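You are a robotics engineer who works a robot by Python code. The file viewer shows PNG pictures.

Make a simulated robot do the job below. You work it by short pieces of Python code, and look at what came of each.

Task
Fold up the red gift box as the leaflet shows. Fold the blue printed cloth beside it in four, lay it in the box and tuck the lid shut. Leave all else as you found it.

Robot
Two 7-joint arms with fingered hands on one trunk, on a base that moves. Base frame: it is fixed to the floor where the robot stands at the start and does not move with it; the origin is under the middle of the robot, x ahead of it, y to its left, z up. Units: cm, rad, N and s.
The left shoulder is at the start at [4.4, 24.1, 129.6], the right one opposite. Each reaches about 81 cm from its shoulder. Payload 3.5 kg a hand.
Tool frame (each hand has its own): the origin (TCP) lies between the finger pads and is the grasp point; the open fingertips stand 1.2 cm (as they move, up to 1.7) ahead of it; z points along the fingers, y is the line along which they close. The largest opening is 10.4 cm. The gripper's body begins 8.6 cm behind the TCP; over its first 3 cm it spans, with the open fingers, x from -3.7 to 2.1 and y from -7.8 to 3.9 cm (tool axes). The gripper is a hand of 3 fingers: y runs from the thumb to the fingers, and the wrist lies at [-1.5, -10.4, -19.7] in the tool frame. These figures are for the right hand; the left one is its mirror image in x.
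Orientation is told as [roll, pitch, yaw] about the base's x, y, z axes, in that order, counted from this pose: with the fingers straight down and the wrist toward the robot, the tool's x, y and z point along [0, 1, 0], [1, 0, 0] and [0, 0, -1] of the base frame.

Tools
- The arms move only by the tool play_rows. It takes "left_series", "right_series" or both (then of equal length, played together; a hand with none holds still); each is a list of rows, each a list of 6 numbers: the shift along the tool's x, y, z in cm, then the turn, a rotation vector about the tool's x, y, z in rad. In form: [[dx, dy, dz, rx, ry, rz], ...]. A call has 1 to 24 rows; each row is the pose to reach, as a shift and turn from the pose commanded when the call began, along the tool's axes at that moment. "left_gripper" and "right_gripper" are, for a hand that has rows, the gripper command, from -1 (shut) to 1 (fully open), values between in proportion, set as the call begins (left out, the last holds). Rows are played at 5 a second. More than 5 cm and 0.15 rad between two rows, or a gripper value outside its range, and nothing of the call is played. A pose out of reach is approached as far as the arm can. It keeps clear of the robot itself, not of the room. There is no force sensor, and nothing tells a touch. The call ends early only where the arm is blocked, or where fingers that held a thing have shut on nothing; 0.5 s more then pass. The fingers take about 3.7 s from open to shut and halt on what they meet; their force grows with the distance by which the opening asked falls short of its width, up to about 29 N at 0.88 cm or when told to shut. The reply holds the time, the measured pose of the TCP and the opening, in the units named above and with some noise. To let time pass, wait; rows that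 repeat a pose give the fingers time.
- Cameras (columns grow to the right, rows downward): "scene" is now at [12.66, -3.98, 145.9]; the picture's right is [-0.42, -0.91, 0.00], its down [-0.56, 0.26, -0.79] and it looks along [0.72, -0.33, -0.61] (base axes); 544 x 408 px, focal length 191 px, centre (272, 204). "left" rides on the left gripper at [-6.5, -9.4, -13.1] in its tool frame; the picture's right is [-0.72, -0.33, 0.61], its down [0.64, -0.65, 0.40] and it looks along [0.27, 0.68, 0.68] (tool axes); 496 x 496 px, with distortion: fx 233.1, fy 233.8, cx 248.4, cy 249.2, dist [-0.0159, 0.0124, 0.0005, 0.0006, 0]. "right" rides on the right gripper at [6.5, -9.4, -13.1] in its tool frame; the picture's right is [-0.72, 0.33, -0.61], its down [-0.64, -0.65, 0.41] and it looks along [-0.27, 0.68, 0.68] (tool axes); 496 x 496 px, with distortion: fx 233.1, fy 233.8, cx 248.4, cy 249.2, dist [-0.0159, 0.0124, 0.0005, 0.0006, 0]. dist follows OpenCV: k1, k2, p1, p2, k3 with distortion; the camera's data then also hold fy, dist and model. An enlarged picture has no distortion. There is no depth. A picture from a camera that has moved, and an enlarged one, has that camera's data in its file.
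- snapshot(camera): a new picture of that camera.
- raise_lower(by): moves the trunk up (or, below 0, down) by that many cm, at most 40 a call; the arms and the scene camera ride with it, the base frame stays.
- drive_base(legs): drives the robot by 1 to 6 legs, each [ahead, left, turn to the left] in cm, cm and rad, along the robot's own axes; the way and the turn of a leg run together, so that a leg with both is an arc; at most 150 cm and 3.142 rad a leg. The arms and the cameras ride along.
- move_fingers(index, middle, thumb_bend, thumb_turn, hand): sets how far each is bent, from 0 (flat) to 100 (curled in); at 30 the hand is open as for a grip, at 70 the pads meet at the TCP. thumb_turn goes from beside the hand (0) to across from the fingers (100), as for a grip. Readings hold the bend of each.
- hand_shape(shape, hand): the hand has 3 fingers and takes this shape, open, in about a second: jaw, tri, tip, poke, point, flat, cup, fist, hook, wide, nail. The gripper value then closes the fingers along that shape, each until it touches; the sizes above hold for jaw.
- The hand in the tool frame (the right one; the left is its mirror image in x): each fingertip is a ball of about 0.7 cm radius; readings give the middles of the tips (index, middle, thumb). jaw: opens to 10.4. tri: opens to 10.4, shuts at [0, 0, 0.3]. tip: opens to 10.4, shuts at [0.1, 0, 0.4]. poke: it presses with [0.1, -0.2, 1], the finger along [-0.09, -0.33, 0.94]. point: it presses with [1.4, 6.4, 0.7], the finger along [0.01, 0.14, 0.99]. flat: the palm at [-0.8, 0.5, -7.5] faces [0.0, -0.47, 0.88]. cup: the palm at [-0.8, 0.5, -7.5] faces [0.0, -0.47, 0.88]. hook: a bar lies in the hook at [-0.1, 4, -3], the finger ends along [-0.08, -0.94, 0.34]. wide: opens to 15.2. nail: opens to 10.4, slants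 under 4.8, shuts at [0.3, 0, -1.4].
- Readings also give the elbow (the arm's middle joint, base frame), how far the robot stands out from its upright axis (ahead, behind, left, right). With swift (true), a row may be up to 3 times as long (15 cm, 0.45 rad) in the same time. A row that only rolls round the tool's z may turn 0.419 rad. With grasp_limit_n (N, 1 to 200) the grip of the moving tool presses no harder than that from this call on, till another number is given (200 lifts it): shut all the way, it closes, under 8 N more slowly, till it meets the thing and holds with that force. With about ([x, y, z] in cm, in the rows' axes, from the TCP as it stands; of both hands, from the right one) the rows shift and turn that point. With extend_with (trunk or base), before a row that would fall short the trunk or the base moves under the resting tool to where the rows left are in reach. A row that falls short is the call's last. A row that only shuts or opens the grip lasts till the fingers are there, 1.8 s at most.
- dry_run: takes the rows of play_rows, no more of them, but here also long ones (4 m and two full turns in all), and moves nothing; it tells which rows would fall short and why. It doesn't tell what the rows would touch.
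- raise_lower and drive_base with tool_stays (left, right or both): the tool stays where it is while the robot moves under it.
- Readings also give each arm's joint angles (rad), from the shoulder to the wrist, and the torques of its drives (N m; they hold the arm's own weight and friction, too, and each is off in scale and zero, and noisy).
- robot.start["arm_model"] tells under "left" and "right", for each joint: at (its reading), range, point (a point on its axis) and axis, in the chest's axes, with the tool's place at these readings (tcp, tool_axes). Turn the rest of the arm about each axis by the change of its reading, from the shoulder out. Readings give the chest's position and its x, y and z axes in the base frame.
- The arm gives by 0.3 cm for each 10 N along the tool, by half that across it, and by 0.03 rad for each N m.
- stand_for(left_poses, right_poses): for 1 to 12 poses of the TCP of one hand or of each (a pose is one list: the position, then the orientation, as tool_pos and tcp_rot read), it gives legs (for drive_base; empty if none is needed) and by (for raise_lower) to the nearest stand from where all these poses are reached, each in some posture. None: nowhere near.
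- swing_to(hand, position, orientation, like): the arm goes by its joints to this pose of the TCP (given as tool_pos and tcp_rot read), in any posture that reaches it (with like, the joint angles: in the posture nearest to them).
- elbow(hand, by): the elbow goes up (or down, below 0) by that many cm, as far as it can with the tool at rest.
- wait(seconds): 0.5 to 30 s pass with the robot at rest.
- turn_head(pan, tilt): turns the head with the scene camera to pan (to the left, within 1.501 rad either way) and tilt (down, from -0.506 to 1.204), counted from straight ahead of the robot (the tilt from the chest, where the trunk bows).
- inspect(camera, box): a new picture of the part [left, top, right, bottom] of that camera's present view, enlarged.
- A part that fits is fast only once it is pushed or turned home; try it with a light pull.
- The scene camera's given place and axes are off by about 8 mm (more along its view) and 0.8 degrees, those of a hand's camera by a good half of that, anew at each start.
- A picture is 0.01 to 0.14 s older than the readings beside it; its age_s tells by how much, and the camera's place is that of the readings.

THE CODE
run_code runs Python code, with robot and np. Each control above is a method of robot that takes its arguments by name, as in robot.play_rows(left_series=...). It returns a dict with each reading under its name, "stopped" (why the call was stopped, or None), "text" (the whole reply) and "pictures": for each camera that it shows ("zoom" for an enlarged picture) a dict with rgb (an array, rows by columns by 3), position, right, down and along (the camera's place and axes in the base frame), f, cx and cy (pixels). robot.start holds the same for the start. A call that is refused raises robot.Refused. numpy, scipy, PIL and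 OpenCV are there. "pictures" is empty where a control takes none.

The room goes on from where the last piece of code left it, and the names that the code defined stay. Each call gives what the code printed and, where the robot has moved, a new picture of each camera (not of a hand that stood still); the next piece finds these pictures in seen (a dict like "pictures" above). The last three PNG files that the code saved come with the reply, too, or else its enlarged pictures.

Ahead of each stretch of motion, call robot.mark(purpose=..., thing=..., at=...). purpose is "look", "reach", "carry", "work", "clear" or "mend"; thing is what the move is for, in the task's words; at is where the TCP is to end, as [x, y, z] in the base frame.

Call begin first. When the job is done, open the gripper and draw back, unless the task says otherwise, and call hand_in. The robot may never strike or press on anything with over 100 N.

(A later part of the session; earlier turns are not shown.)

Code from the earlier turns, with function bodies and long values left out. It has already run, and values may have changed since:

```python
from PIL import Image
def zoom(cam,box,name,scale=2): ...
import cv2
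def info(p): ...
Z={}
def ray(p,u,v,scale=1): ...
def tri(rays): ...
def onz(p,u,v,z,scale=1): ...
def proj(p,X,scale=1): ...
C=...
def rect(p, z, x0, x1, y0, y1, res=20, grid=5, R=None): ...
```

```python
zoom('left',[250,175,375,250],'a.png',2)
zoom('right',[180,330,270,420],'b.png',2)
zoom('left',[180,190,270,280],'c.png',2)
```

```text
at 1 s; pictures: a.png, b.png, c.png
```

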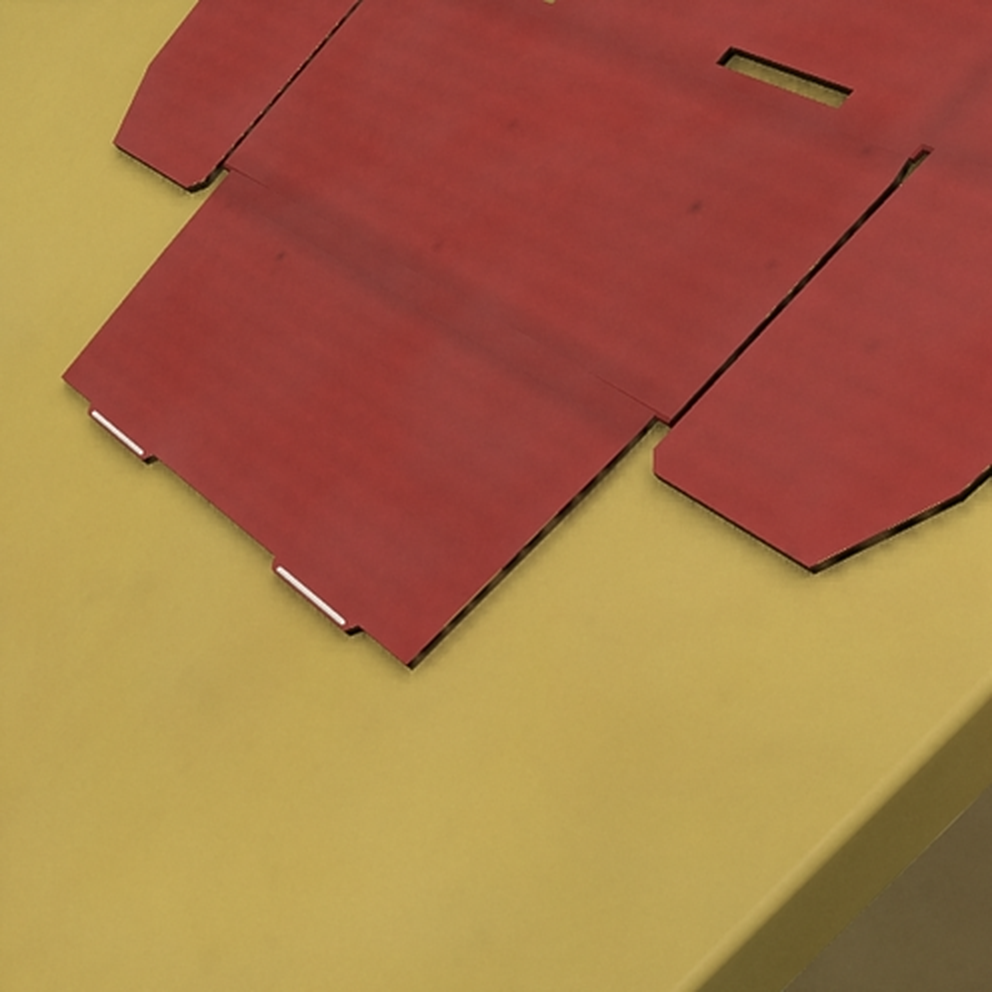

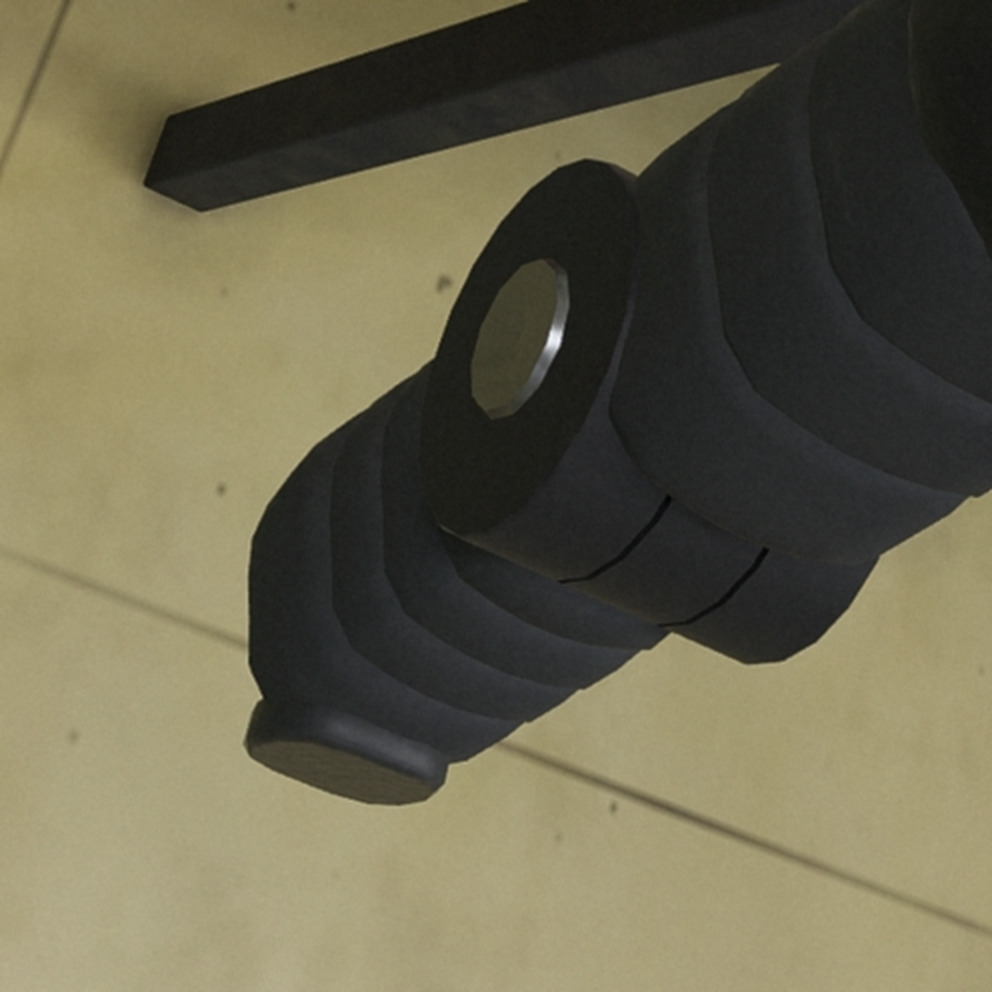

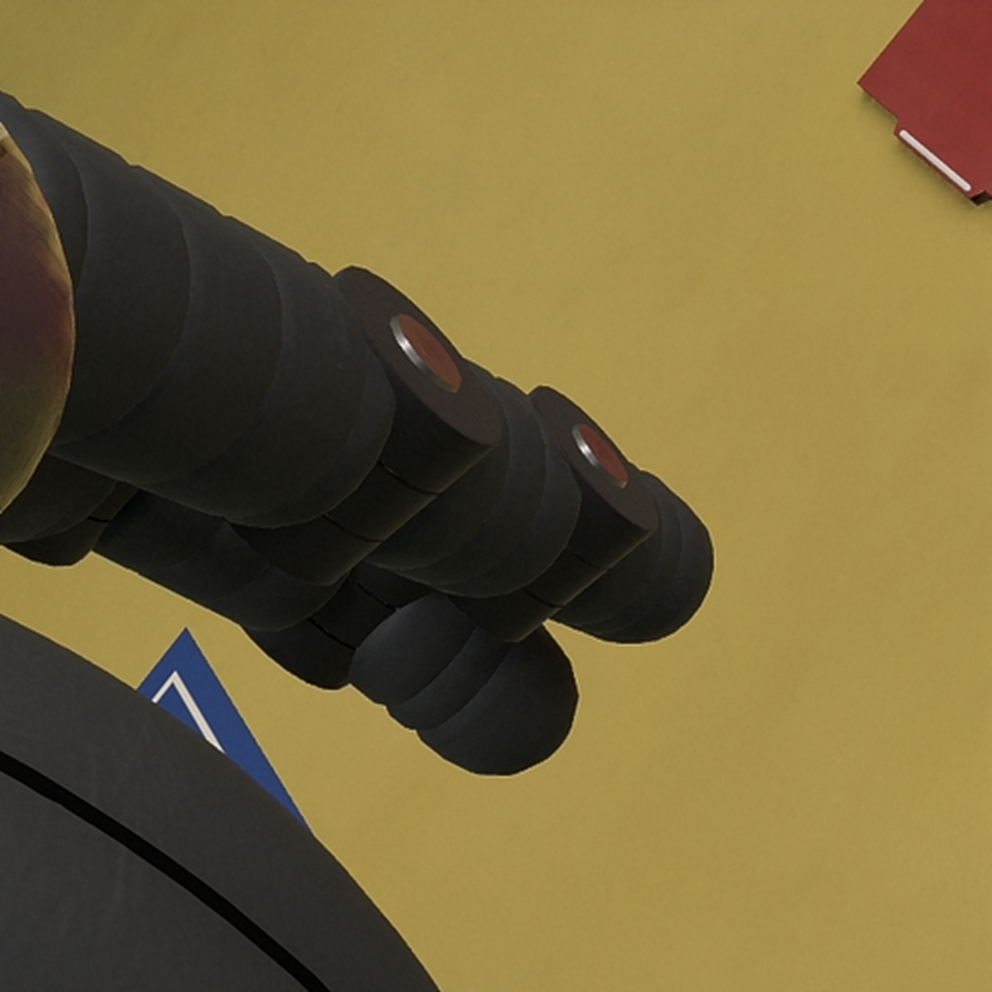

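```python
zoom('scene',[200,146,256,186],'a.png',2)
zoom('scene',[176,160,232,202],'b.png',2)
zoom('left',[100,280,260,440],'c.png',2)
```

```text
at 1 s; pictures: a.png, b.png, c.png
```

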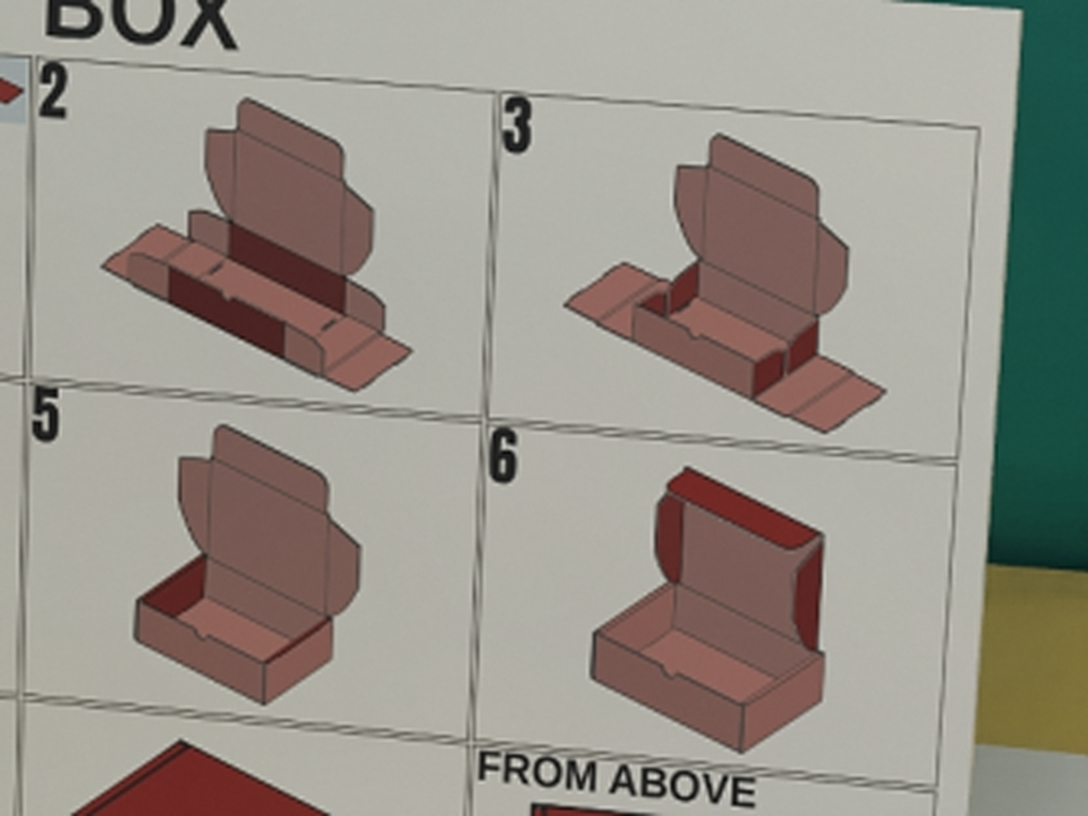

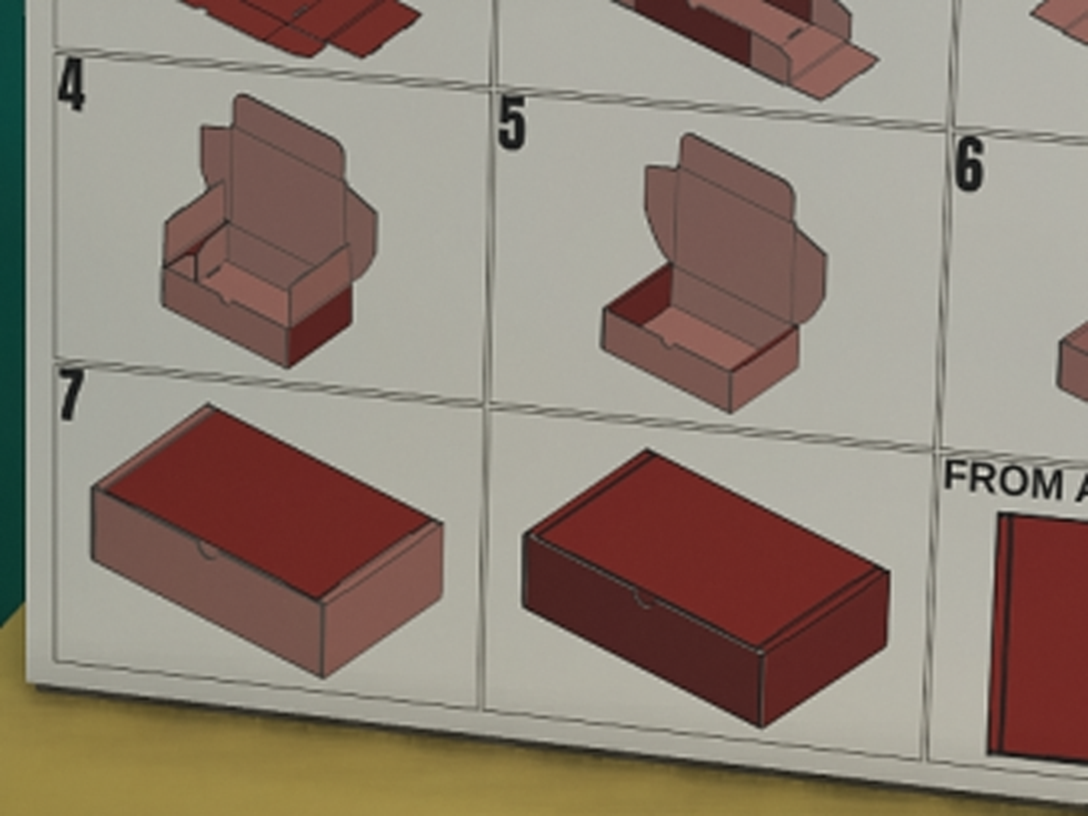

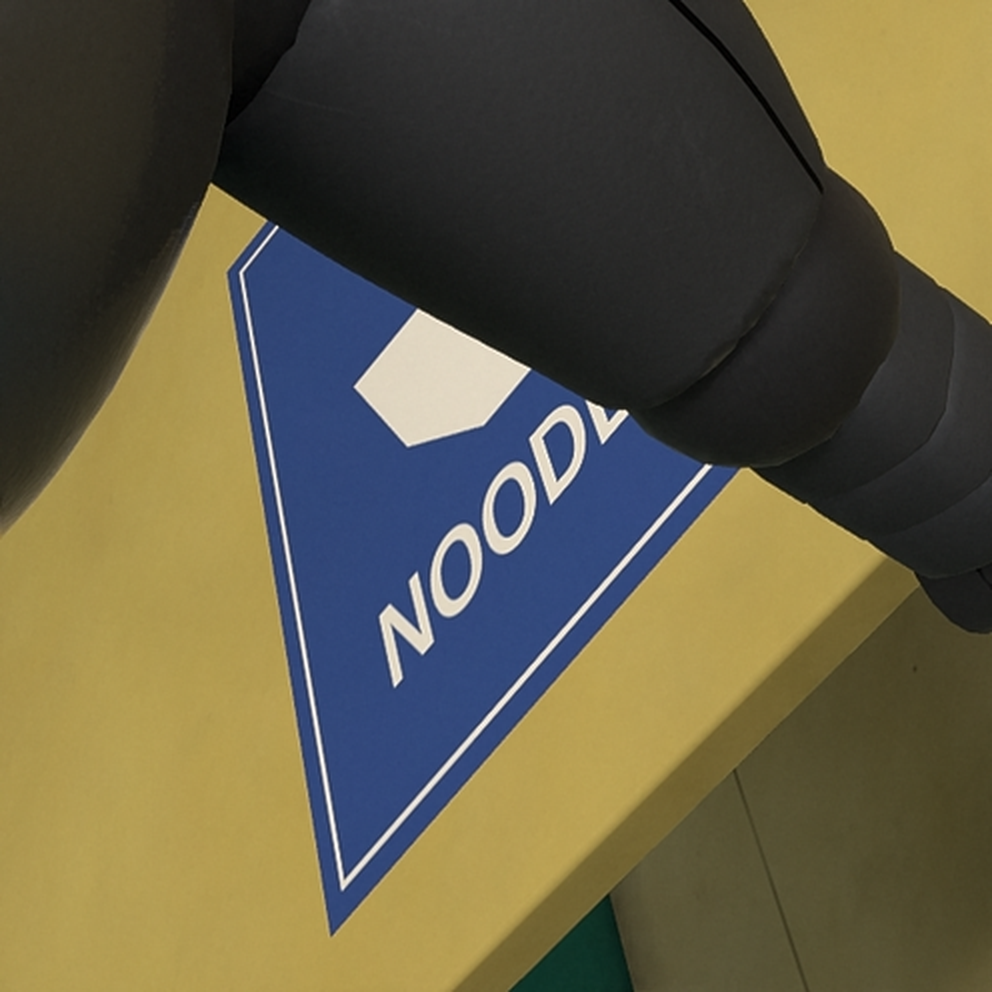

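```python
PICS=[]  # kept views for calibration
PICS.append(('scene',robot.start['pictures']['scene'],robot.start))
PICS.append(('scene',Z['s1'],None))
robot.mark(purpose='look',thing='red gift box',at=[40.25,7.7,98.55])
r=robot.turn_head(pan=0.0,tilt=0.98)
last=r
import inspect as _i
print([m for m in dir(robot) if not m.startswith('_')])
```

```text
['Refused', 'start']
at 3 s; pictures: scene
```

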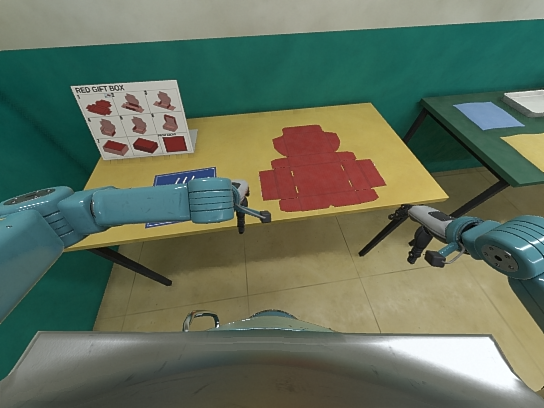

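```python
from scipy.spatial.transform import Rotation as Rot, Slerp
from scipy.optimize import least_squares
R0=np.array([[0,1,0],[1,0,0],[0,0,-1.]])
def rpy2R(rpy): return Rot.from_euler('xyz',rpy).as_matrix()@R0
def R2rpy(R): return Rot.from_matrix(R@R0.T).as_euler('xyz')
def Rx(a): return Rot.from_rotvec([a,0,0]).as_matrix()
def Ry(a): return Rot.from_rotvec([0,a,0]).as_matrix()
def Rz(a): return Rot.from_rotvec([0,0,a]).as_matrix()
D=np.pi/180
AM=robot.start['arm_model']
def fk(h,q):
    m=AM[h];R=np.eye(3);t=np.zeros(3);pts=[]
    for i in range(7):
        a=np.array(m['axis'][i]);p=np.array(m['point'][i])
        pts.append(R@p+t)
        Ri=Rot.from_rotvec(a/np.linalg.norm(a)*(q[i]-m['at'][i])).as_matrix()
        t=R@(p-Ri@p)+t;R=R@Ri
    return R@np.array(m['tcp'])+t,R@np.array(m['tool_axes']).T,np.array(pts)
r=last
for h in ['left','right']:
    p,R,pts=fk(h,r[h+'_joint angles'])
    Cp=np.array(r['chest position']);Cr=np.array(r['chest axes']).T
    print(Cr@p+Cp,r[h+'_tool_pos'],R2rpy(Cr@R))
    print((pts-p)@R)
PICS.append(('scene',zoom('scene',[250,118,395,220],'c.png',1),None))
zoom('scene',[395,195,500,275],'a.png',2)
zoom('scene',[190,170,280,240],'b.png',1.5)
print(onz(seen['scene'],272,310,25),onz(seen['scene'],272,317,60),onz(seen['scene'],272,333,135))
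```

```text
[40.23  7.74 98.51] [40.25, 7.71, 98.55] [0. 0. 0.]
[[  9.66 -35.86 -31.02]
 [ 16.36 -35.85 -31.02]
 [ 20.98 -29.24 -26.91]
 [ 29.29 -12.37 -16.9 ]
 [ 20.24 -10.03 -16.92]
 [  1.51 -10.45 -19.73]
 [  1.51  -7.14 -15.33]]
[ 32.72 -33.15  98.02] [32.75, -33.2, 98.06] [-0.  0.  0.]
[[ 15.87 -28.36 -31.49]
 [  9.17 -28.37 -31.49]
 [  2.7  -31.1  -25.78]
 [-12.91 -34.73 -11.73]
 [-10.36 -25.83 -13.14]
 [ -1.51 -10.45 -19.73]
 [ -1.51  -7.14 -15.34]]
[21.78  0.02 25.  ] [16.51  0.02 60.  ] [ 11.73   0.01 135.  ]
at 3 s; pictures: c.png, a.png, b.png
```

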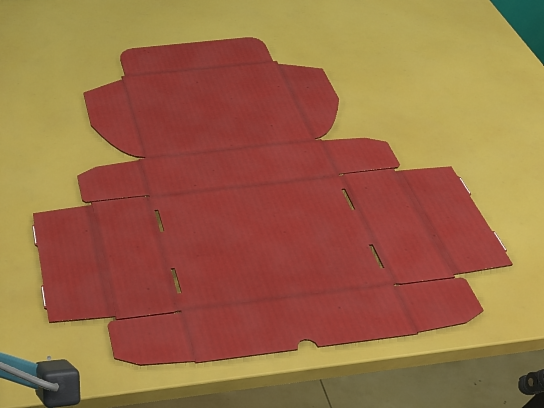

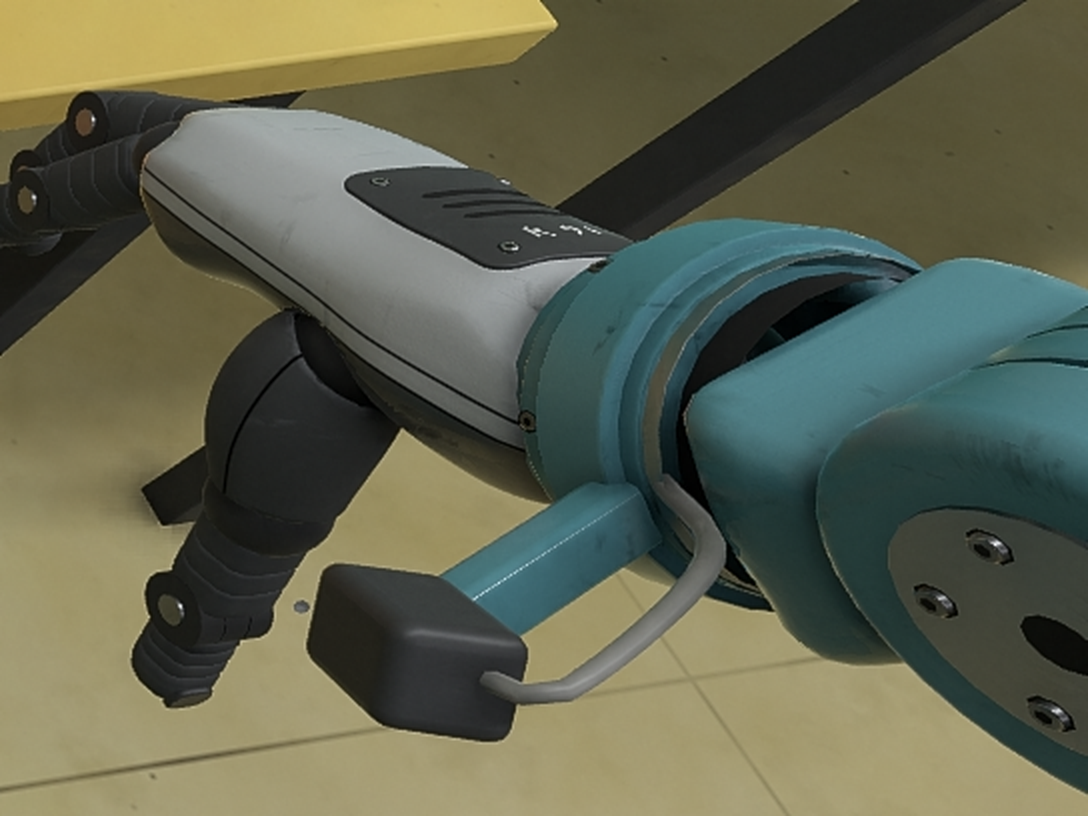

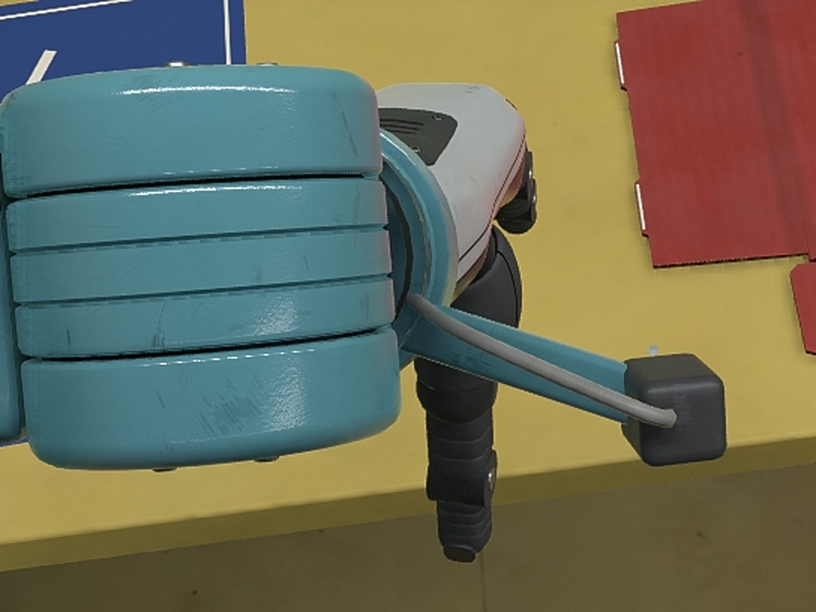

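```python
PICS.append(('left',Z['l1'],robot.start));PICS.append(('right',Z['r1'],robot.start))
def leg_to(x,y,th):
    x0,y0,t0=last['robot x, y, heading']
    d=Rz(-t0)[:2,:2]@np.array([x-x0,y-y0]);a=th-t0
    if abs(a)>1e-4:
        V=np.array([[np.sin(a),-(1-np.cos(a))],[1-np.cos(a),np.sin(a)]])/a
        d=np.linalg.solve(V,d)
    return [float(d[0]),float(d[1]),float(a)]
lg=leg_to(26.2,-28.55,0.154);print(lg)
robot.mark(purpose='reach',thing='red gift box',at=[64.5,-14.5,98.5])
last=robot.drive_base(legs=[lg])
print(last['text'])
```

```text
[23.837929912589548, -30.110178780501133, 0.158]
t: 5.3
left_tool_pos: [64.64, -14.03, 98.57]
left_tcp_rot: [0.0, 0.0, 0.161]
left_gripper_width: 10.36
left_shape: jaw
left_bend: [30.0, 30.0, 30.0, 97.0]
left_fingertips: [[-0.58, 5.84, 0.27], [1.11, 5.88, 0.36], [0.01, -5.84, 0.22]]
left_joint angles: [1.08, 0.536, -1.429, 2.199, 0.442, -1.703, 1.499]
left_joint torques: [10.4, 0.72, 4.15, 2.79, -0.52, 0.18, 0.03]
left_elbow: [47.8, 12.9, 115.5]
right_tool_pos: [63.76, -55.61, 98.08]
right_tcp_rot: [-0.002, 0.0, 0.162]
right_gripper_width: 10.36
right_shape: jaw
right_bend: [30.0, 30.0, 30.0, 97.0]
right_fingertips: [[0.57, 5.8, 0.31], [-1.05, 5.93, 0.45], [0.1, -5.9, 0.16]]
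right_joint angles: [-0.379, 0.799, 0.246, 2.496, 0.583, -1.358, 0.499]
right_joint torques: [1.74, 5.86, 3.3, 3.41, -0.31, 0.46, 0.03]
right_elbow: [31.6, -74.0, 109.8]
trunk travel left (down, up): [-39.1, 36.3]
robot x, y, heading: [26.36, -28.04, 0.158]
stands out: [48.0, 24.0, 43.0, 54.0]
chest position: [28.48, -27.67, 129.7]
chest axes: [[0.985, 0.1594, -0.066], [-0.1597, 0.9872, -0.0004], [0.0651, 0.0109, 0.9978]]
head pan, tilt: [0.0, 0.979]
at 5 s; pictures: scene, right, left
```

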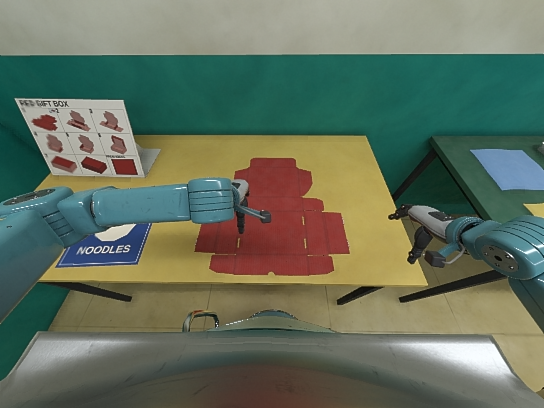

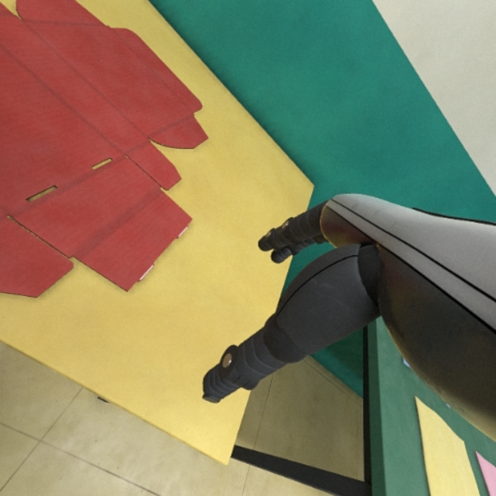

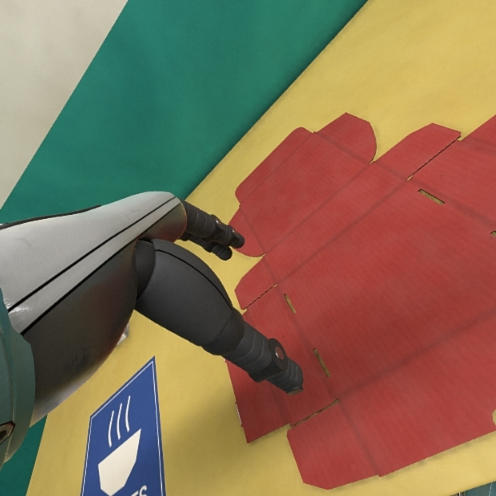

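```python
def grab(cam,box):
    return robot.inspect(camera=cam,box=box)['pictures']['zoom']
PICS.append(('scene',grab('scene',[185,150,360,282]),last))
PICS.append(('left',grab('left',[226,230,496,496]),last))
PICS.append(('left',grab('left',[226,90,496,360]),last))
PICS.append(('right',grab('right',[0,60,250,310]),last))
PICS.append(('right',grab('right',[0,0,220,220]),last))
BX=np.array([69.7,-21.8,0.154])
def b2w(P,B=None):
    B=BX if B is None else B
    P=np.atleast_2d(np.array(P,float));Q=P@Rz(B[2]).T;Q[:,:2]+=B[:2];return Q
Image.fromarray(rect(PICS[2][1],79.3,-18,42,-30,30,res=20,R=b2w) if False else rect(Z['l1'],79.3,-18,42,-30,30,res=20,R=b2w)).save('a.png')
print([ (c,p['f']) for c,p,_ in PICS])
```

```text
[('scene', 191.1), ('scene', 629.9), ('scene', 716.8), ('left', 444.3), ('right', 442.3), ('scene', 590.5), ('left', 427.9), ('left', 427.5), ('right', 461.0), ('right', 523.5)]
at 5 s; pictures: a.png
```

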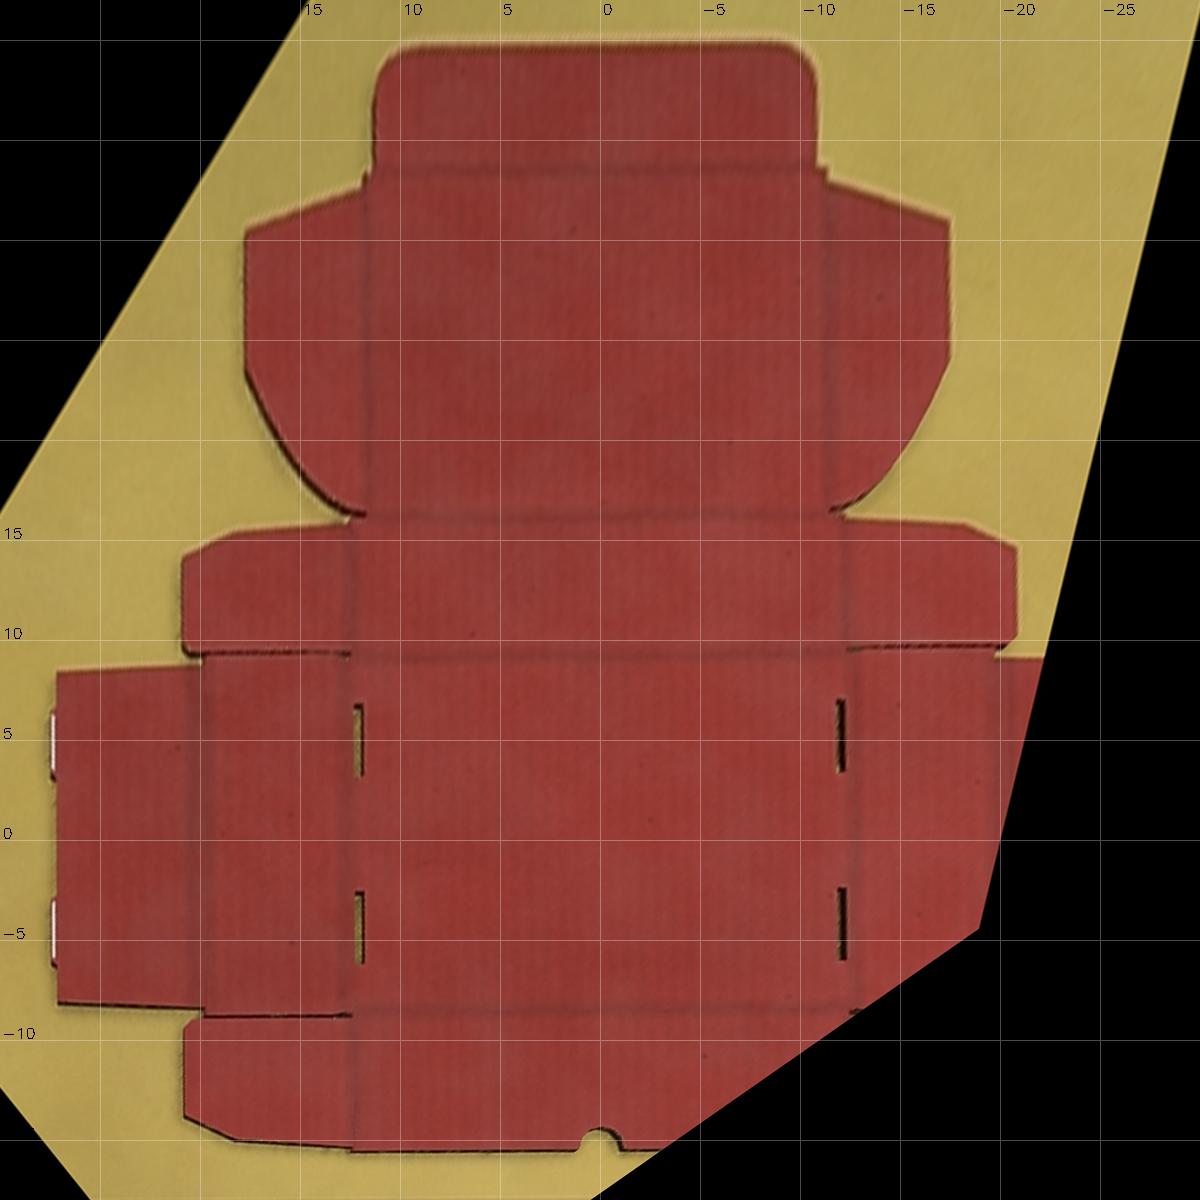

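```python
from scipy.ndimage import map_coordinates
# segments: (p0,p1, mirror_u)
SEG=[((-15.8,1.8),(-15.8,12),0),((-15.7,13),(-15.3,17.8),1),((-15.2,18.5),(-14.2,20.6),1),((-13.8,20.8),(-10,20.8),1),((-8.72,21.2),(-8.5,26.8),1),((-8.2,27.1),(-6.8,27.1),1),((-2.4,27.1),(-0.1,27.1),1),((23.8,17.6),(30,17.6),0),((30.5,17.2),(32.3,12.2),0),((34,11.05),(37.3,11.05),0),((39.5,0.1),(39.5,8.5),0)]
cams=['scene','left','right']
def corr(p,c):
    Rc=np.array([p['right'],p['down'],p['along']],float).T
    U,_,Vt=np.linalg.svd(Rc);Rc=U@Vt
    q=dict(p);R=Rc@Rot.from_rotvec(c[3:]).as_matrix()
    q['position']=np.array(p['position'])+Rc@c[:3];q['right'],q['down'],q['along']=R.T
    return q
def unpack(x):
    return x[:3],x[3],x[4:22].reshape(3,6),x[22:22+2*len(SEG)].reshape(-1,2),x[22+2*len(SEG):].reshape(-1,6)
TH=0.2
def samples(x):
    B,zt,cc,so,pv=unpack(x);P=[];N=[]
    for (a,b,mu),o in zip(SEG,so):
        a=np.array(a,float);b=np.array(b,float);d=(b-a)/np.linalg.norm(b-a);n=np.array([-d[1],d[0]])
        m=(a+b)/2
        if n@(m-np.array([0 if m[0]<20 else 25,0 if abs(d[0])>0.5 else m[1]-1e-3]))<0:n=-n
        s=np.linspace(0,1,max(3,int(np.linalg.norm(b-a)*2)))[:,None]
        pts=a+(b-a)*s+n*(o[0]*(1-s)+o[1]*s)
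        for su in ([1,-1] if mu else [1]):
            for sv in [1,-1]:
                P.append(pts*[su,sv]);N.append(np.tile(n*[su,sv],(len(s),1)))
    P=np.vstack(P);N=np.vstack(N)
    Pw=b2w(np.c_[P,np.full(len(P),zt)],B);Nw=np.c_[N,np.zeros(len(N))]@Rz(B[2]).T
    return Pw,Nw
def viewcam(x,i):
    B,zt,cc,so,pv=unpack(x);c,p,_=PICS[i]
    return corr(p,cc[cams.index(c)]+pv[i])
def vispts(x,i,Pw,Nw):
    q=viewcam(x,i);P=Pw.copy()
    P[:,2]+=TH*(np.sum((q['position']-Pw)*Nw,1)<0)
    return q,P
def measure(x,rng):
    Pw,Nw=samples(x);M=[]
    for i,(c,p,_) in enumerate(PICS):
        if p['f']<300: M.append(None);continue
        q,P=vispts(x,i,Pw,Nw);im=p['rgb'].astype(float)
        G=im[...,1]
        ts=np.linspace(-rng,rng,61);idx=[];uvs=[];ns=[]
        for k in range(len(P)):
            uv=proj(q,P[k]+ts[:,None]*Nw[k])
            if uv.min()<3 or uv[:,0].max()>im.shape[1]-3 or uv[:,1].max()>im.shape[0]-3: continue
            g=[map_coordinates(im[...,j],[uv[:,1]-.5,uv[:,0]-.5],order=1) for j in range(3)]
            i0=[a[:4].mean() for a in g];i1=[a[-4:].mean() for a in g]
            if not(i0[0]>1.9*i0[1] and i1[1]>0.8*i1[0] and i1[1]>1.4*i1[2] and i1[1]>110): continue
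            thr=(i0[1]+i1[1])/2*0.92
            j=np.where(g[1]<thr)[0].max();fr=(thr-g[1][j])/(g[1][j+1]-g[1][j])
            u=uv[j]+fr*(uv[j+1]-uv[j])
            T=np.cross(Nw[k],[0,0,1]);tt=proj(q,P[k]+.2*T)[0]-proj(q,P[k])[0];tt/=np.linalg.norm(tt)
            idx.append(k);uvs.append(u);ns.append([-tt[1],tt[0]])
        M.append((np.array(idx),np.array(uvs),np.array(ns)) if idx else None)
    return M
def resid(x,M):
    B,zt,cc,so,pv=unpack(x);Pw,Nw=samples(x);r=[]
    for i,m in enumerate(M):
        if m is None: continue
        q,P=vispts(x,i,Pw,Nw)
        r.append(np.sum((proj(q,P[m[0]])-m[1])*m[2],1)/1.0)
    sg=np.array([[.45,.45,.7,.009,.009,.009],[.27,.27,.35,.005,.005,.005],[.27,.27,.35,.005,.005,.005]])
    r+= [(cc/sg).ravel(),so.ravel()/.5,(pv/np.array([.05,.05,.05,.001,.001,.001])).ravel()]
    return np.concatenate(r)
x=np.r_[70.0,-21.7,0.158,79.2,np.zeros(18+2*len(SEG)+6*len(PICS))]
for rng in [2.2,1.2,0.6,0.5]:
    M=measure(x,rng)
    s=least_squares(resid,x,args=(M,),loss='soft_l1',max_nfev=12);x=s.x
    print(rng,[0 if m is None else len(m[0]) for m in M],np.sqrt(np.mean(s.fun**2)),x[:4])
B,zt,cc,so,pv=unpack(x)
np.set_printoptions(precision=3,suppress=True)
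print(cc);print(so.T)
cov=np.linalg.inv(s.jac.T@s.jac);print(np.sqrt(np.diag(cov))[:22])
```

```text
2.2 [0, 158, 178, 192, 230, 144, 44, 101, 103, 100] 2.4149481166237194 [ 70.   -21.7    0.16  79.2 ]
Traceback (most recent call last):
  File "code13", line 66, in <module>
    M=measure(x,rng)
  File "code13", line 49, in measure
    j=np.where(g[1]<thr)[0].max();fr=(thr-g[1][j])/(g[1][j+1]-g[1][j])
                                                    ~~~~^^^^^
IndexError: index 61 is out of bounds for axis 0 with size 61
at 5 s; pictures: none, as the robot has not moved
```

```python
import re
def measure(x,rng):
    Pw,Nw=samples(x);M=[]
    for i,(c,p,_) in enumerate(PICS):
        if p['f']<300: M.append(None);continue
        q,P=vispts(x,i,Pw,Nw);im=p['rgb'].astype(float)
        ts=np.linspace(-rng,rng,61);idx=[];uvs=[];ns=[]
        for k in range(len(P)):
            uv=proj(q,P[k]+ts[:,None]*Nw[k])
            if uv.min()<3 or uv[:,0].max()>im.shape[1]-3 or uv[:,1].max()>im.shape[0]-3: continue
            g=[map_coordinates(im[...,j],[uv[:,1]-.5,uv[:,0]-.5],order=1) for j in range(3)]
            i0=[a[:4].mean() for a in g];i1=[a[-4:].mean() for a in g]
            if not(i0[0]>1.9*i0[1] and i1[1]>0.8*i1[0] and i1[1]>1.4*i1[2] and i1[1]>110): continue
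            thr=(i0[1]+i1[1])/2*0.92
            j=np.where(g[1]<thr)[0].max()
            if j>=60: continue
            fr=(thr-g[1][j])/(g[1][j+1]-g[1][j])
            u=uv[j]+fr*(uv[j+1]-uv[j])
            T=np.cross(Nw[k],[0,0,1]);tt=proj(q,P[k]+.2*T)[0]-proj(q,P[k])[0];tt/=np.linalg.norm(tt)
            idx.append(k);uvs.append(u);ns.append([-tt[1],tt[0]])
        M.append((np.array(idx),np.array(uvs),np.array(ns)) if idx else None)
    return M
def gn(fun,x,it=6,c=1.0):
    for _ in range(it):
        r=fun(x);J=np.array([(fun(x+1e-5*e)-r)/1e-5 for e in np.eye(len(x))]).T
        w=1/np.sqrt(1+(r/c)**2)
        x=x-np.linalg.solve(J.T@(J*w[:,None])+1e-6*np.eye(len(x)),J.T@(w*r))
    return x,fun(x),J
x=np.r_[70.0,-21.7,0.158,79.2,np.zeros(18+2*len(SEG)+6*len(PICS))]
for rng in [2.2,1.2,0.7,0.6]:
    M=measure(x,rng)
    x,rr,J=gn(lambda x:resid(x,M),x,4)
    print(rng,[0 if m is None else len(m[0]) for m in M],np.sqrt(np.mean(rr**2)),x[:4])
B,zt,cc,so,pv=unpack(x)
np.set_printoptions(precision=3,suppress=True)
print(cc);print(so.T)
cov=np.linalg.inv(J.T@J);print(np.sqrt(np.diag(cov))[:22])
```

```text
2.2 [0, 158, 178, 192, 230, 144, 44, 101, 103, 100] 1.398430624779392 [ 68.78 -21.47   0.15  79.91]
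1.2 [0, 271, 272, 198, 235, 234, 55, 111, 108, 101] 0.3430116702004428 [ 68.76 -21.42   0.15  79.99]
0.7 [0, 272, 272, 200, 237, 232, 70, 115, 112, 105] 0.26596358866126674 [ 68.76 -21.42   0.15  79.99]
0.6 [0, 272, 272, 201, 236, 225, 71, 115, 112, 105] 0.2649637408948288 [ 68.76 -21.42   0.15  79.99]
[[ 0.858 -0.398  0.095  0.006 -0.009  0.   ]
 [ 0.118 -0.028 -0.385  0.003 -0.002  0.007]
 [-0.252 -0.005  0.023  0.008 -0.003  0.003]]
[[-0.29  -0.46  -0.542 -0.531 -0.359 -0.635 -0.595 -0.441 -0.667 -0.235
  -0.766]
 [-0.3   -0.381 -0.631 -0.47  -0.386 -0.587 -0.593 -0.464 -0.697 -0.36
  -0.761]]
[0.161 0.155 0.001 0.185 0.167 0.153 0.197 0.001 0.001 0.001 0.142 0.164
 0.185 0.001 0.001 0.001 0.187 0.157 0.176 0.001 0.001 0.001]
at 5 s; pictures: none, as the robot has not moved
```

```python
CC={c:cc[i].copy() for i,c in enumerate(cams)};BX=B.copy();ZT=float(zt);print(BX,ZT)
xcal=x.copy()
ims=[rect(viewcam(x,i),ZT+0.2,-17,40,-1,28,res=20,R=b2w,grid=0) for i in (2,3)]
out=[]
for im in ims:
    g=im[...,0].astype(float)
    print('u profile',end=' ')
    pr=g[:,int((28-9)*20):int((28-3)*20)].mean(1);us=40-(np.arange(len(pr))+.5)/20
    from scipy.ndimage import gaussian_filter1d as gf
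    d=gf(pr,2)-gf(pr,12)
    print([(round(us[k],2),round(d[k],1)) for k in range(1,len(d)-1) if d[k]<d[k-1] and d[k]<d[k+1] and d[k]<-1.5])
    for (ua,ub) in [(-2,2),(10,14),(20,30)]:
        pr=g[int((40-ub)*20):int((40-ua)*20)].mean(0);vs=28-(np.arange(len(pr))+.5)/20
        d=gf(pr,2)-gf(pr,14)
        print(' v',ua,[(round(vs[k],2),round(d[k],1)) for k in range(1,len(d)-1) if d[k]<d[k-1] and d[k]<d[k+1] and d[k]<-1.5])
Image.fromarray(rect(viewcam(x,6),ZT+0.2,-17,10,-3,28,res=36,R=b2w,grid=1)).save('a.png')
```

```text
[ 68.759 -21.425   0.151] 79.99089622707103
u profile [(np.float64(38.52), np.float64(-22.6)), (np.float64(32.52), np.float64(-6.7)), (np.float64(15.48), np.float64(-6.0)), (np.float64(8.68), np.float64(-7.1)), (np.float64(-8.73), np.float64(-6.3)), (np.float64(-15.52), np.float64(-43.0))]
 v -2 [(np.float64(26.38), np.float64(-14.4)), (np.float64(25.38), np.float64(-2.1)), (np.float64(24.58), np.float64(-1.5)), (np.float64(22.28), np.float64(-1.5)), (np.float64(19.88), np.float64(-5.8)), (np.float64(19.08), np.float64(-4.6)), (np.float64(15.02), np.float64(-1.5)), (np.float64(12.32), np.float64(-6.7))]
 v 10 [(np.float64(20.23), np.float64(-18.9)), (np.float64(19.38), np.float64(-2.7)), (np.float64(14.62), np.float64(-1.7)), (np.float64(11.98), np.float64(-8.2)), (np.float64(4.93), np.float64(-1.7))]
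 v 20 [(np.float64(17.08), np.float64(-14.3)), (np.float64(15.98), np.float64(-3.2)), (np.float64(11.18), np.float64(-8.6))]
u profile [(np.float64(38.48), np.float64(-22.5)), (np.float64(32.58), np.float64(-5.4)), (np.float64(15.48), np.float64(-5.6)), (np.float64(8.68), np.float64(-6.8)), (np.float64(-8.67), np.float64(-6.4)), (np.float64(-15.52), np.float64(-51.4))]
 v -2 [(np.float64(26.42), np.float64(-14.3)), (np.float64(25.38), np.float64(-1.8)), (np.float64(24.58), np.float64(-1.5)), (np.float64(19.88), np.float64(-6.0)), (np.float64(19.08), np.float64(-4.6)), (np.float64(12.32), np.float64(-6.8)), (np.float64(6.43), np.float64(-1.7)), (np.float64(5.62), np.float64(-1.6))]
 v 10 [(np.float64(20.27), np.float64(-22.8)), (np.float64(19.38), np.float64(-1.6)), (np.float64(11.92), np.float64(-7.7)), (np.float64(8.77), np.float64(-1.5)), (np.float64(6.48), np.float64(-1.5)), (np.float64(4.93), np.float64(-1.6)), (np.float64(0.32), np.float64(-1.6))]
 v 20 [(np.float64(26.82), np.float64(-7.0)), (np.float64(17.12), np.float64(-18.5)), (np.float64(16.02), np.float64(-3.2)), (np.float64(11.18), np.float64(-8.2))]
at 5 s; pictures: a.png
```

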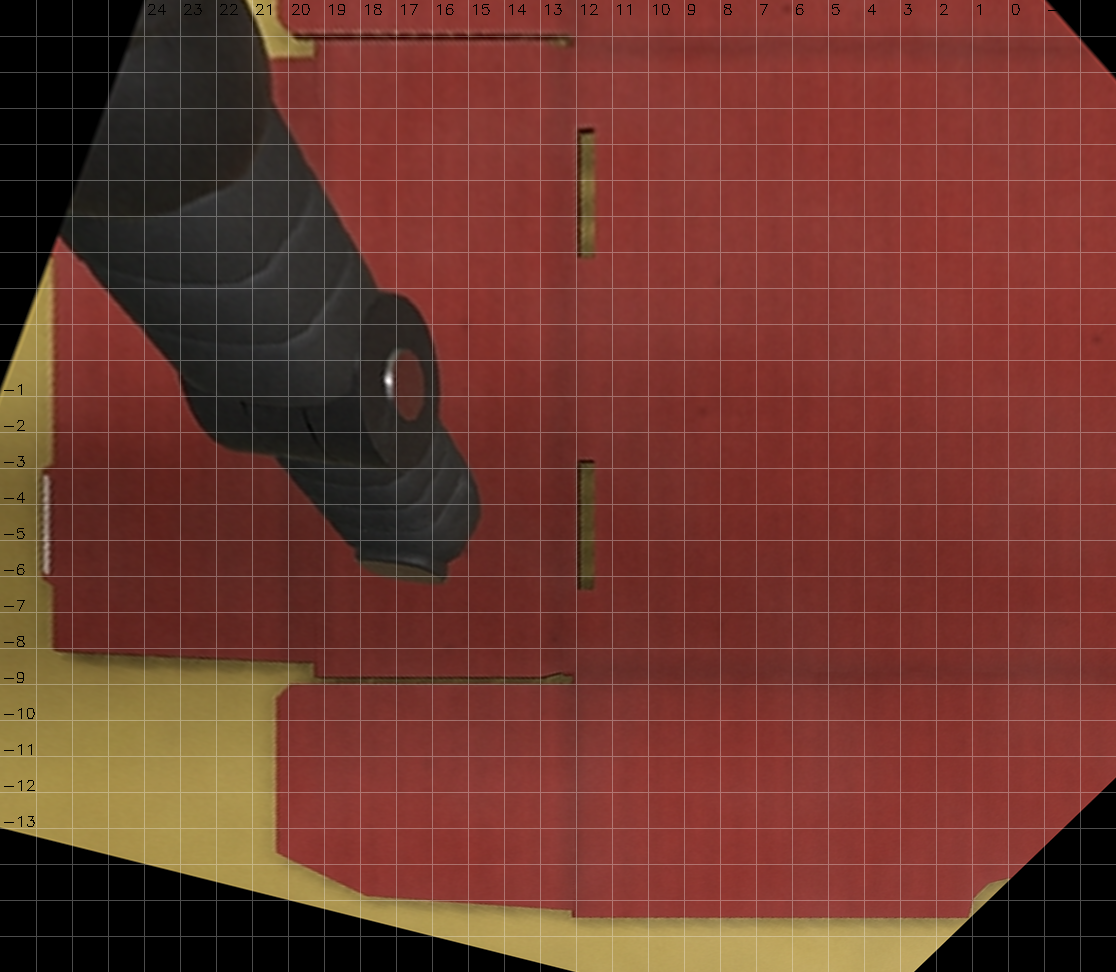

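```python
lib='''
RW=Rz(BX[2]);OW=np.array([BX[0],BX[1],ZT])
def w2b(P): return np.array(P,float)@RW.T+OW
def bw(P): return (np.array(P,float)-OW)@RW
HN={'L':'left','R':'right'}
def meas(h,r=None):
    r=r or last;n=HN[h]
    return bw(r[n+'_tool_pos']),RW.T@rpy2R(r[n+'_tcp_rot'])
def ori(roll=0,pitch=0,yaw=0): return rpy2R(np.array([roll,pitch,yaw])*D)
def oriyz(y,z):
    z=np.array(z,float);z/=np.linalg.norm(z);y=np.array(y,float);y-=z*(y@z);y/=np.linalg.norm(y)
    return np.array([np.cross(y,z),y,z]).T
def at(tip,P,R): return (np.array(P,float)-R@np.array(tip,float),R)
def tips(h,r=None):
    r=r or last;p,R=meas(h,r);return np.array(r[HN[h]+'_fingertips'])@R.T+p
def camW(p,c):
    q=corr(p,CC[c]);q['position']=bw(q['position'])
    for k in ('right','down','along'): q[k]=q[k]@RW
    return q
def pdist(a,b): return np.linalg.norm(a[0]-b[0]),np.linalg.norm(Rot.from_matrix(a[1].T@b[1]).as_rotvec())
def lerp(a,b,s):
    return (a[0]*(1-s)+b[0]*s,a[1]@Rot.from_rotvec(s*Rot.from_matrix(a[1].T@b[1]).as_rotvec()).as_matrix())
def cost(way,step,rstep):
    return np.r_[0,np.cumsum([max(pdist(a,b)[0]/step,pdist(a,b)[1]/rstep,1e-6) for a,b in zip(way[:-1],way[1:])])]
def resample(way,n,step,rstep):
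    c=cost(way,step,rstep);out=[]
    for s in np.linspace(0,c[-1],n+1)[1:]:
        i=min(np.searchsorted(c,s-1e-9)-1,len(way)-2);i=max(i,0)
        out.append(lerp(way[i],way[i+1],min(1,(s-c[i])/(c[i+1]-c[i]))))
    return out
def torows(c,ps): return [[float(v) for v in np.r_[c[1].T@(p-c[0]),Rot.from_matrix(c[1].T@R).as_rotvec()]] for p,R in ps]
def plan(L,R,step,rstep,n=None):
    ways={h:[CMD[h]]+list(w) for h,w in (('L',L),('R',R)) if w is not None}
    n=max(n or 1,max(int(np.ceil(cost(w,step,rstep)[-1]-1e-3)) for w in ways.values()))
    return {h:resample(w,n,step,rstep) for h,w in ways.items()},n
def status(hs='LR'):
    for h in hs:
        p,R=meas(h);n=HN[h];e=p-CMD[h][0];er=Rot.from_matrix(R@CMD[h][1].T).as_rotvec()
        print(h,'p',p.round(2),'rpy',(R2rpy(R)/D).round(0),'err',e.round(2),(er/D).round(1),'w',last[n+'_gripper_width'],last[n+'_bend'],'\\n   tips',tips(h).round(2).tolist(),'q',np.round(last[n+'_joint angles'],2).tolist())
def play(P,n,gl=None,gr=None,**kw):
    global last
    k=int(np.ceil(n/24));ok=True
    for ch in np.array_split(np.arange(n),k):
        a=dict(kw)
        for h,ps in P.items():
            a[HN[h]+'_series']=torows(CMD[h],[ps[i] for i in ch])
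        if ch[0]==0:
            if gl is not None:a['left_gripper']=gl
            if gr is not None:a['right_gripper']=gr
        last=robot.play_rows(**a);FLOG.append(last)
        extra=[l for l in last['text'].split('\\n') if l.split(':')[0] not in last and l.strip()]
        if last['stopped'] or extra: print('STOP',last['stopped'],extra)
        if last['stopped']:
            for h in P: CMD[h]=meas(h)
            return False
        for h,ps in P.items(): CMD[h]=ps[ch[-1]]
    return True
def go(L=None,R=None,step=3.5,rstep=0.14,n=None,gl=None,gr=None,**kw):
    P,n=plan(L,R,step,rstep,n);return play(P,n,gl,gr,**kw)
def dry(L=None,R=None,start=None):
    a={}
    for h,w in (('L',L),('R',R)):
        if w is not None:a[HN[h]+'_series']=torows(CMD[h],w)
    r=robot.dry_run(**a);print(r['text']);return r
def fingers(h,**k):
    global last
    last=robot.move_fingers(hand=HN[h],**k);FLOG.append(last);print(h,last[HN[h]+'_bend'],last[HN[h]+'_fingertips'],last['stopped'])
def shape(h,s):
    global last
    last=robot.hand_shape(hand=HN[h],shape=s);FLOG.append(last);print(h,last[HN[h]+'_bend'],last[HN[h]+'_fingertips'],last['stopped'])
def mark(purpose,thing,P): robot.mark(purpose=purpose,thing=thing,at=[float(v) for v in w2b(P).round(1)])
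def sh(h,d):
    return (CMD[h][0]+np.array(d,float),CMD[h][1])
'''
exec(lib);open('lib.py','w').write(lib)
FLOG=[];CMD={h:meas(h) for h in 'LR'}
status()
zR=zoom('right',[190,160,400,420],'a.png',2)
print(info(zR))
```

```text
L p [-2.96  7.93 18.58] rpy [0. 0. 1.] err [0. 0. 0.] [0. 0. 0.] w 10.36 [30.0, 30.0, 30.0, 97.0] 
   tips [[2.89, 7.41, 18.31], [2.91, 9.1, 18.22], [-8.8, 7.89, 18.36]] q [1.08, 0.54, -1.43, 2.2, 0.44, -1.7, 1.5]
R p [-10.1  -33.04  18.09] rpy [-0.  0.  1.] err [0. 0. 0.] [0. 0. 0.] w 10.36 [30.0, 30.0, 30.0, 97.0] 
   tips [[-4.3, -32.41, 17.78], [-4.16, -34.03, 17.64], [-16.0, -33.0, 17.93]] q [-0.38, 0.8, 0.25, 2.5, 0.58, -1.36, 0.5]
{'position': array([ 53.48, -50.75, 111.16]), 'right': array([ 0.439, -0.656,  0.614]), 'down': array([-0.54 , -0.739, -0.403]), 'along': array([ 0.718, -0.154, -0.679]), 'f': 443.9, 'cx': 159.0, 'cy': 170.2, 'age_s': 0.028}
at 5 s; pictures: a.png
```

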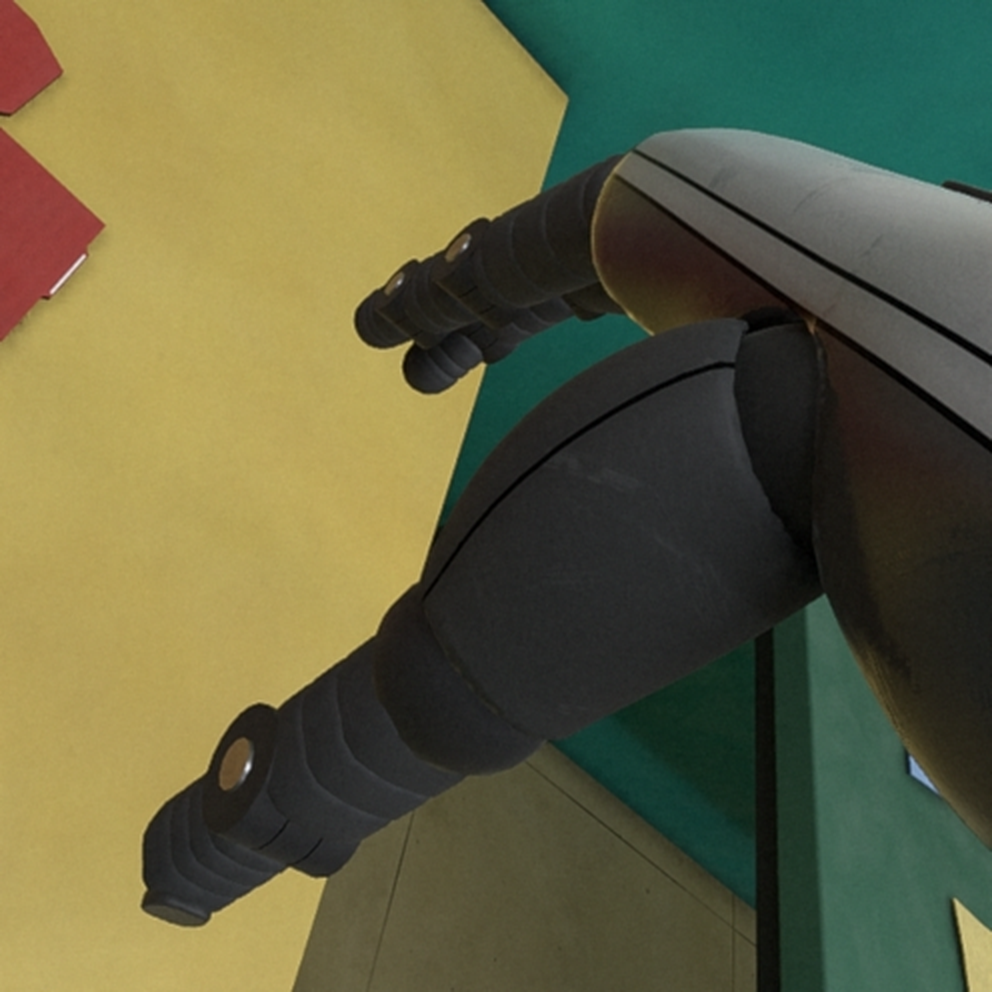

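```python
def camT(p,h):
    q=camW(p,HN[h]);P,R=meas(h)
    q['position']=R.T@(q['position']-P)
    for k in ('right','down','along'): q[k]=R.T@q[k]
    return q
def onplane(q,u,v,ax,val,scale=1):
    o,d=ray(q,u,v,scale);return o+d*(val-o[ax])/d[ax]
q=camT(zR,'R')
print(proj(q,np.array(last['right_fingertips']),2))
for nm,uv,xx in [('DIP',(395,283),1.45),('PIP',(459,247),1.7),('IP',(236,764),0.85),('MCPt',(460,680),0),('nailc',(176,908),0)]:
    print(nm,onplane(q,*uv,0,xx,2))
```

```text
[[372.504 317.076]
 [417.277 359.289]
 [173.41  837.313]]
DIP [ 1.45   4.481 -1.938]
PIP [ 1.7    3.481 -4.326]
IP [ 0.85  -5.41  -2.188]
MCPt [ 0.    -4.186 -5.067]
nailc [ 0.    -6.793 -0.544]
at 5 s; pictures: none, as the robot has not moved
```

```python
zL=grab('left',[180,190,270,280]);qL0=(zL,last,np.array([[633,562],[500,696]])/2)
qR0=(zR,last,np.array([[385,318],[432,363]])/2)
mark('reach','front wall of the red gift box',[-16,-8,2])
fingers('R',index=25,middle=25,thumb_bend=80)
zR2=zoom('right',[200,200,380,380],'a.png',2)
q=camT(zR2,'R');print(proj(q,np.array(last['right_fingertips']),2))
zS=zoom('scene',[380,190,470,275],'b.png',1.5)
```

```text
R [27.0, 25.0, 79.0, 98.0] [[0.73, 6.16, 0.0], [-1.12, 6.77, 0.25], [0.78, 0.51, -0.31]] None
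[[356.332 209.815]
 [431.962 264.684]
 [250.045 459.413]]
at 6 s; pictures: scene, right, a.png, b.png
```

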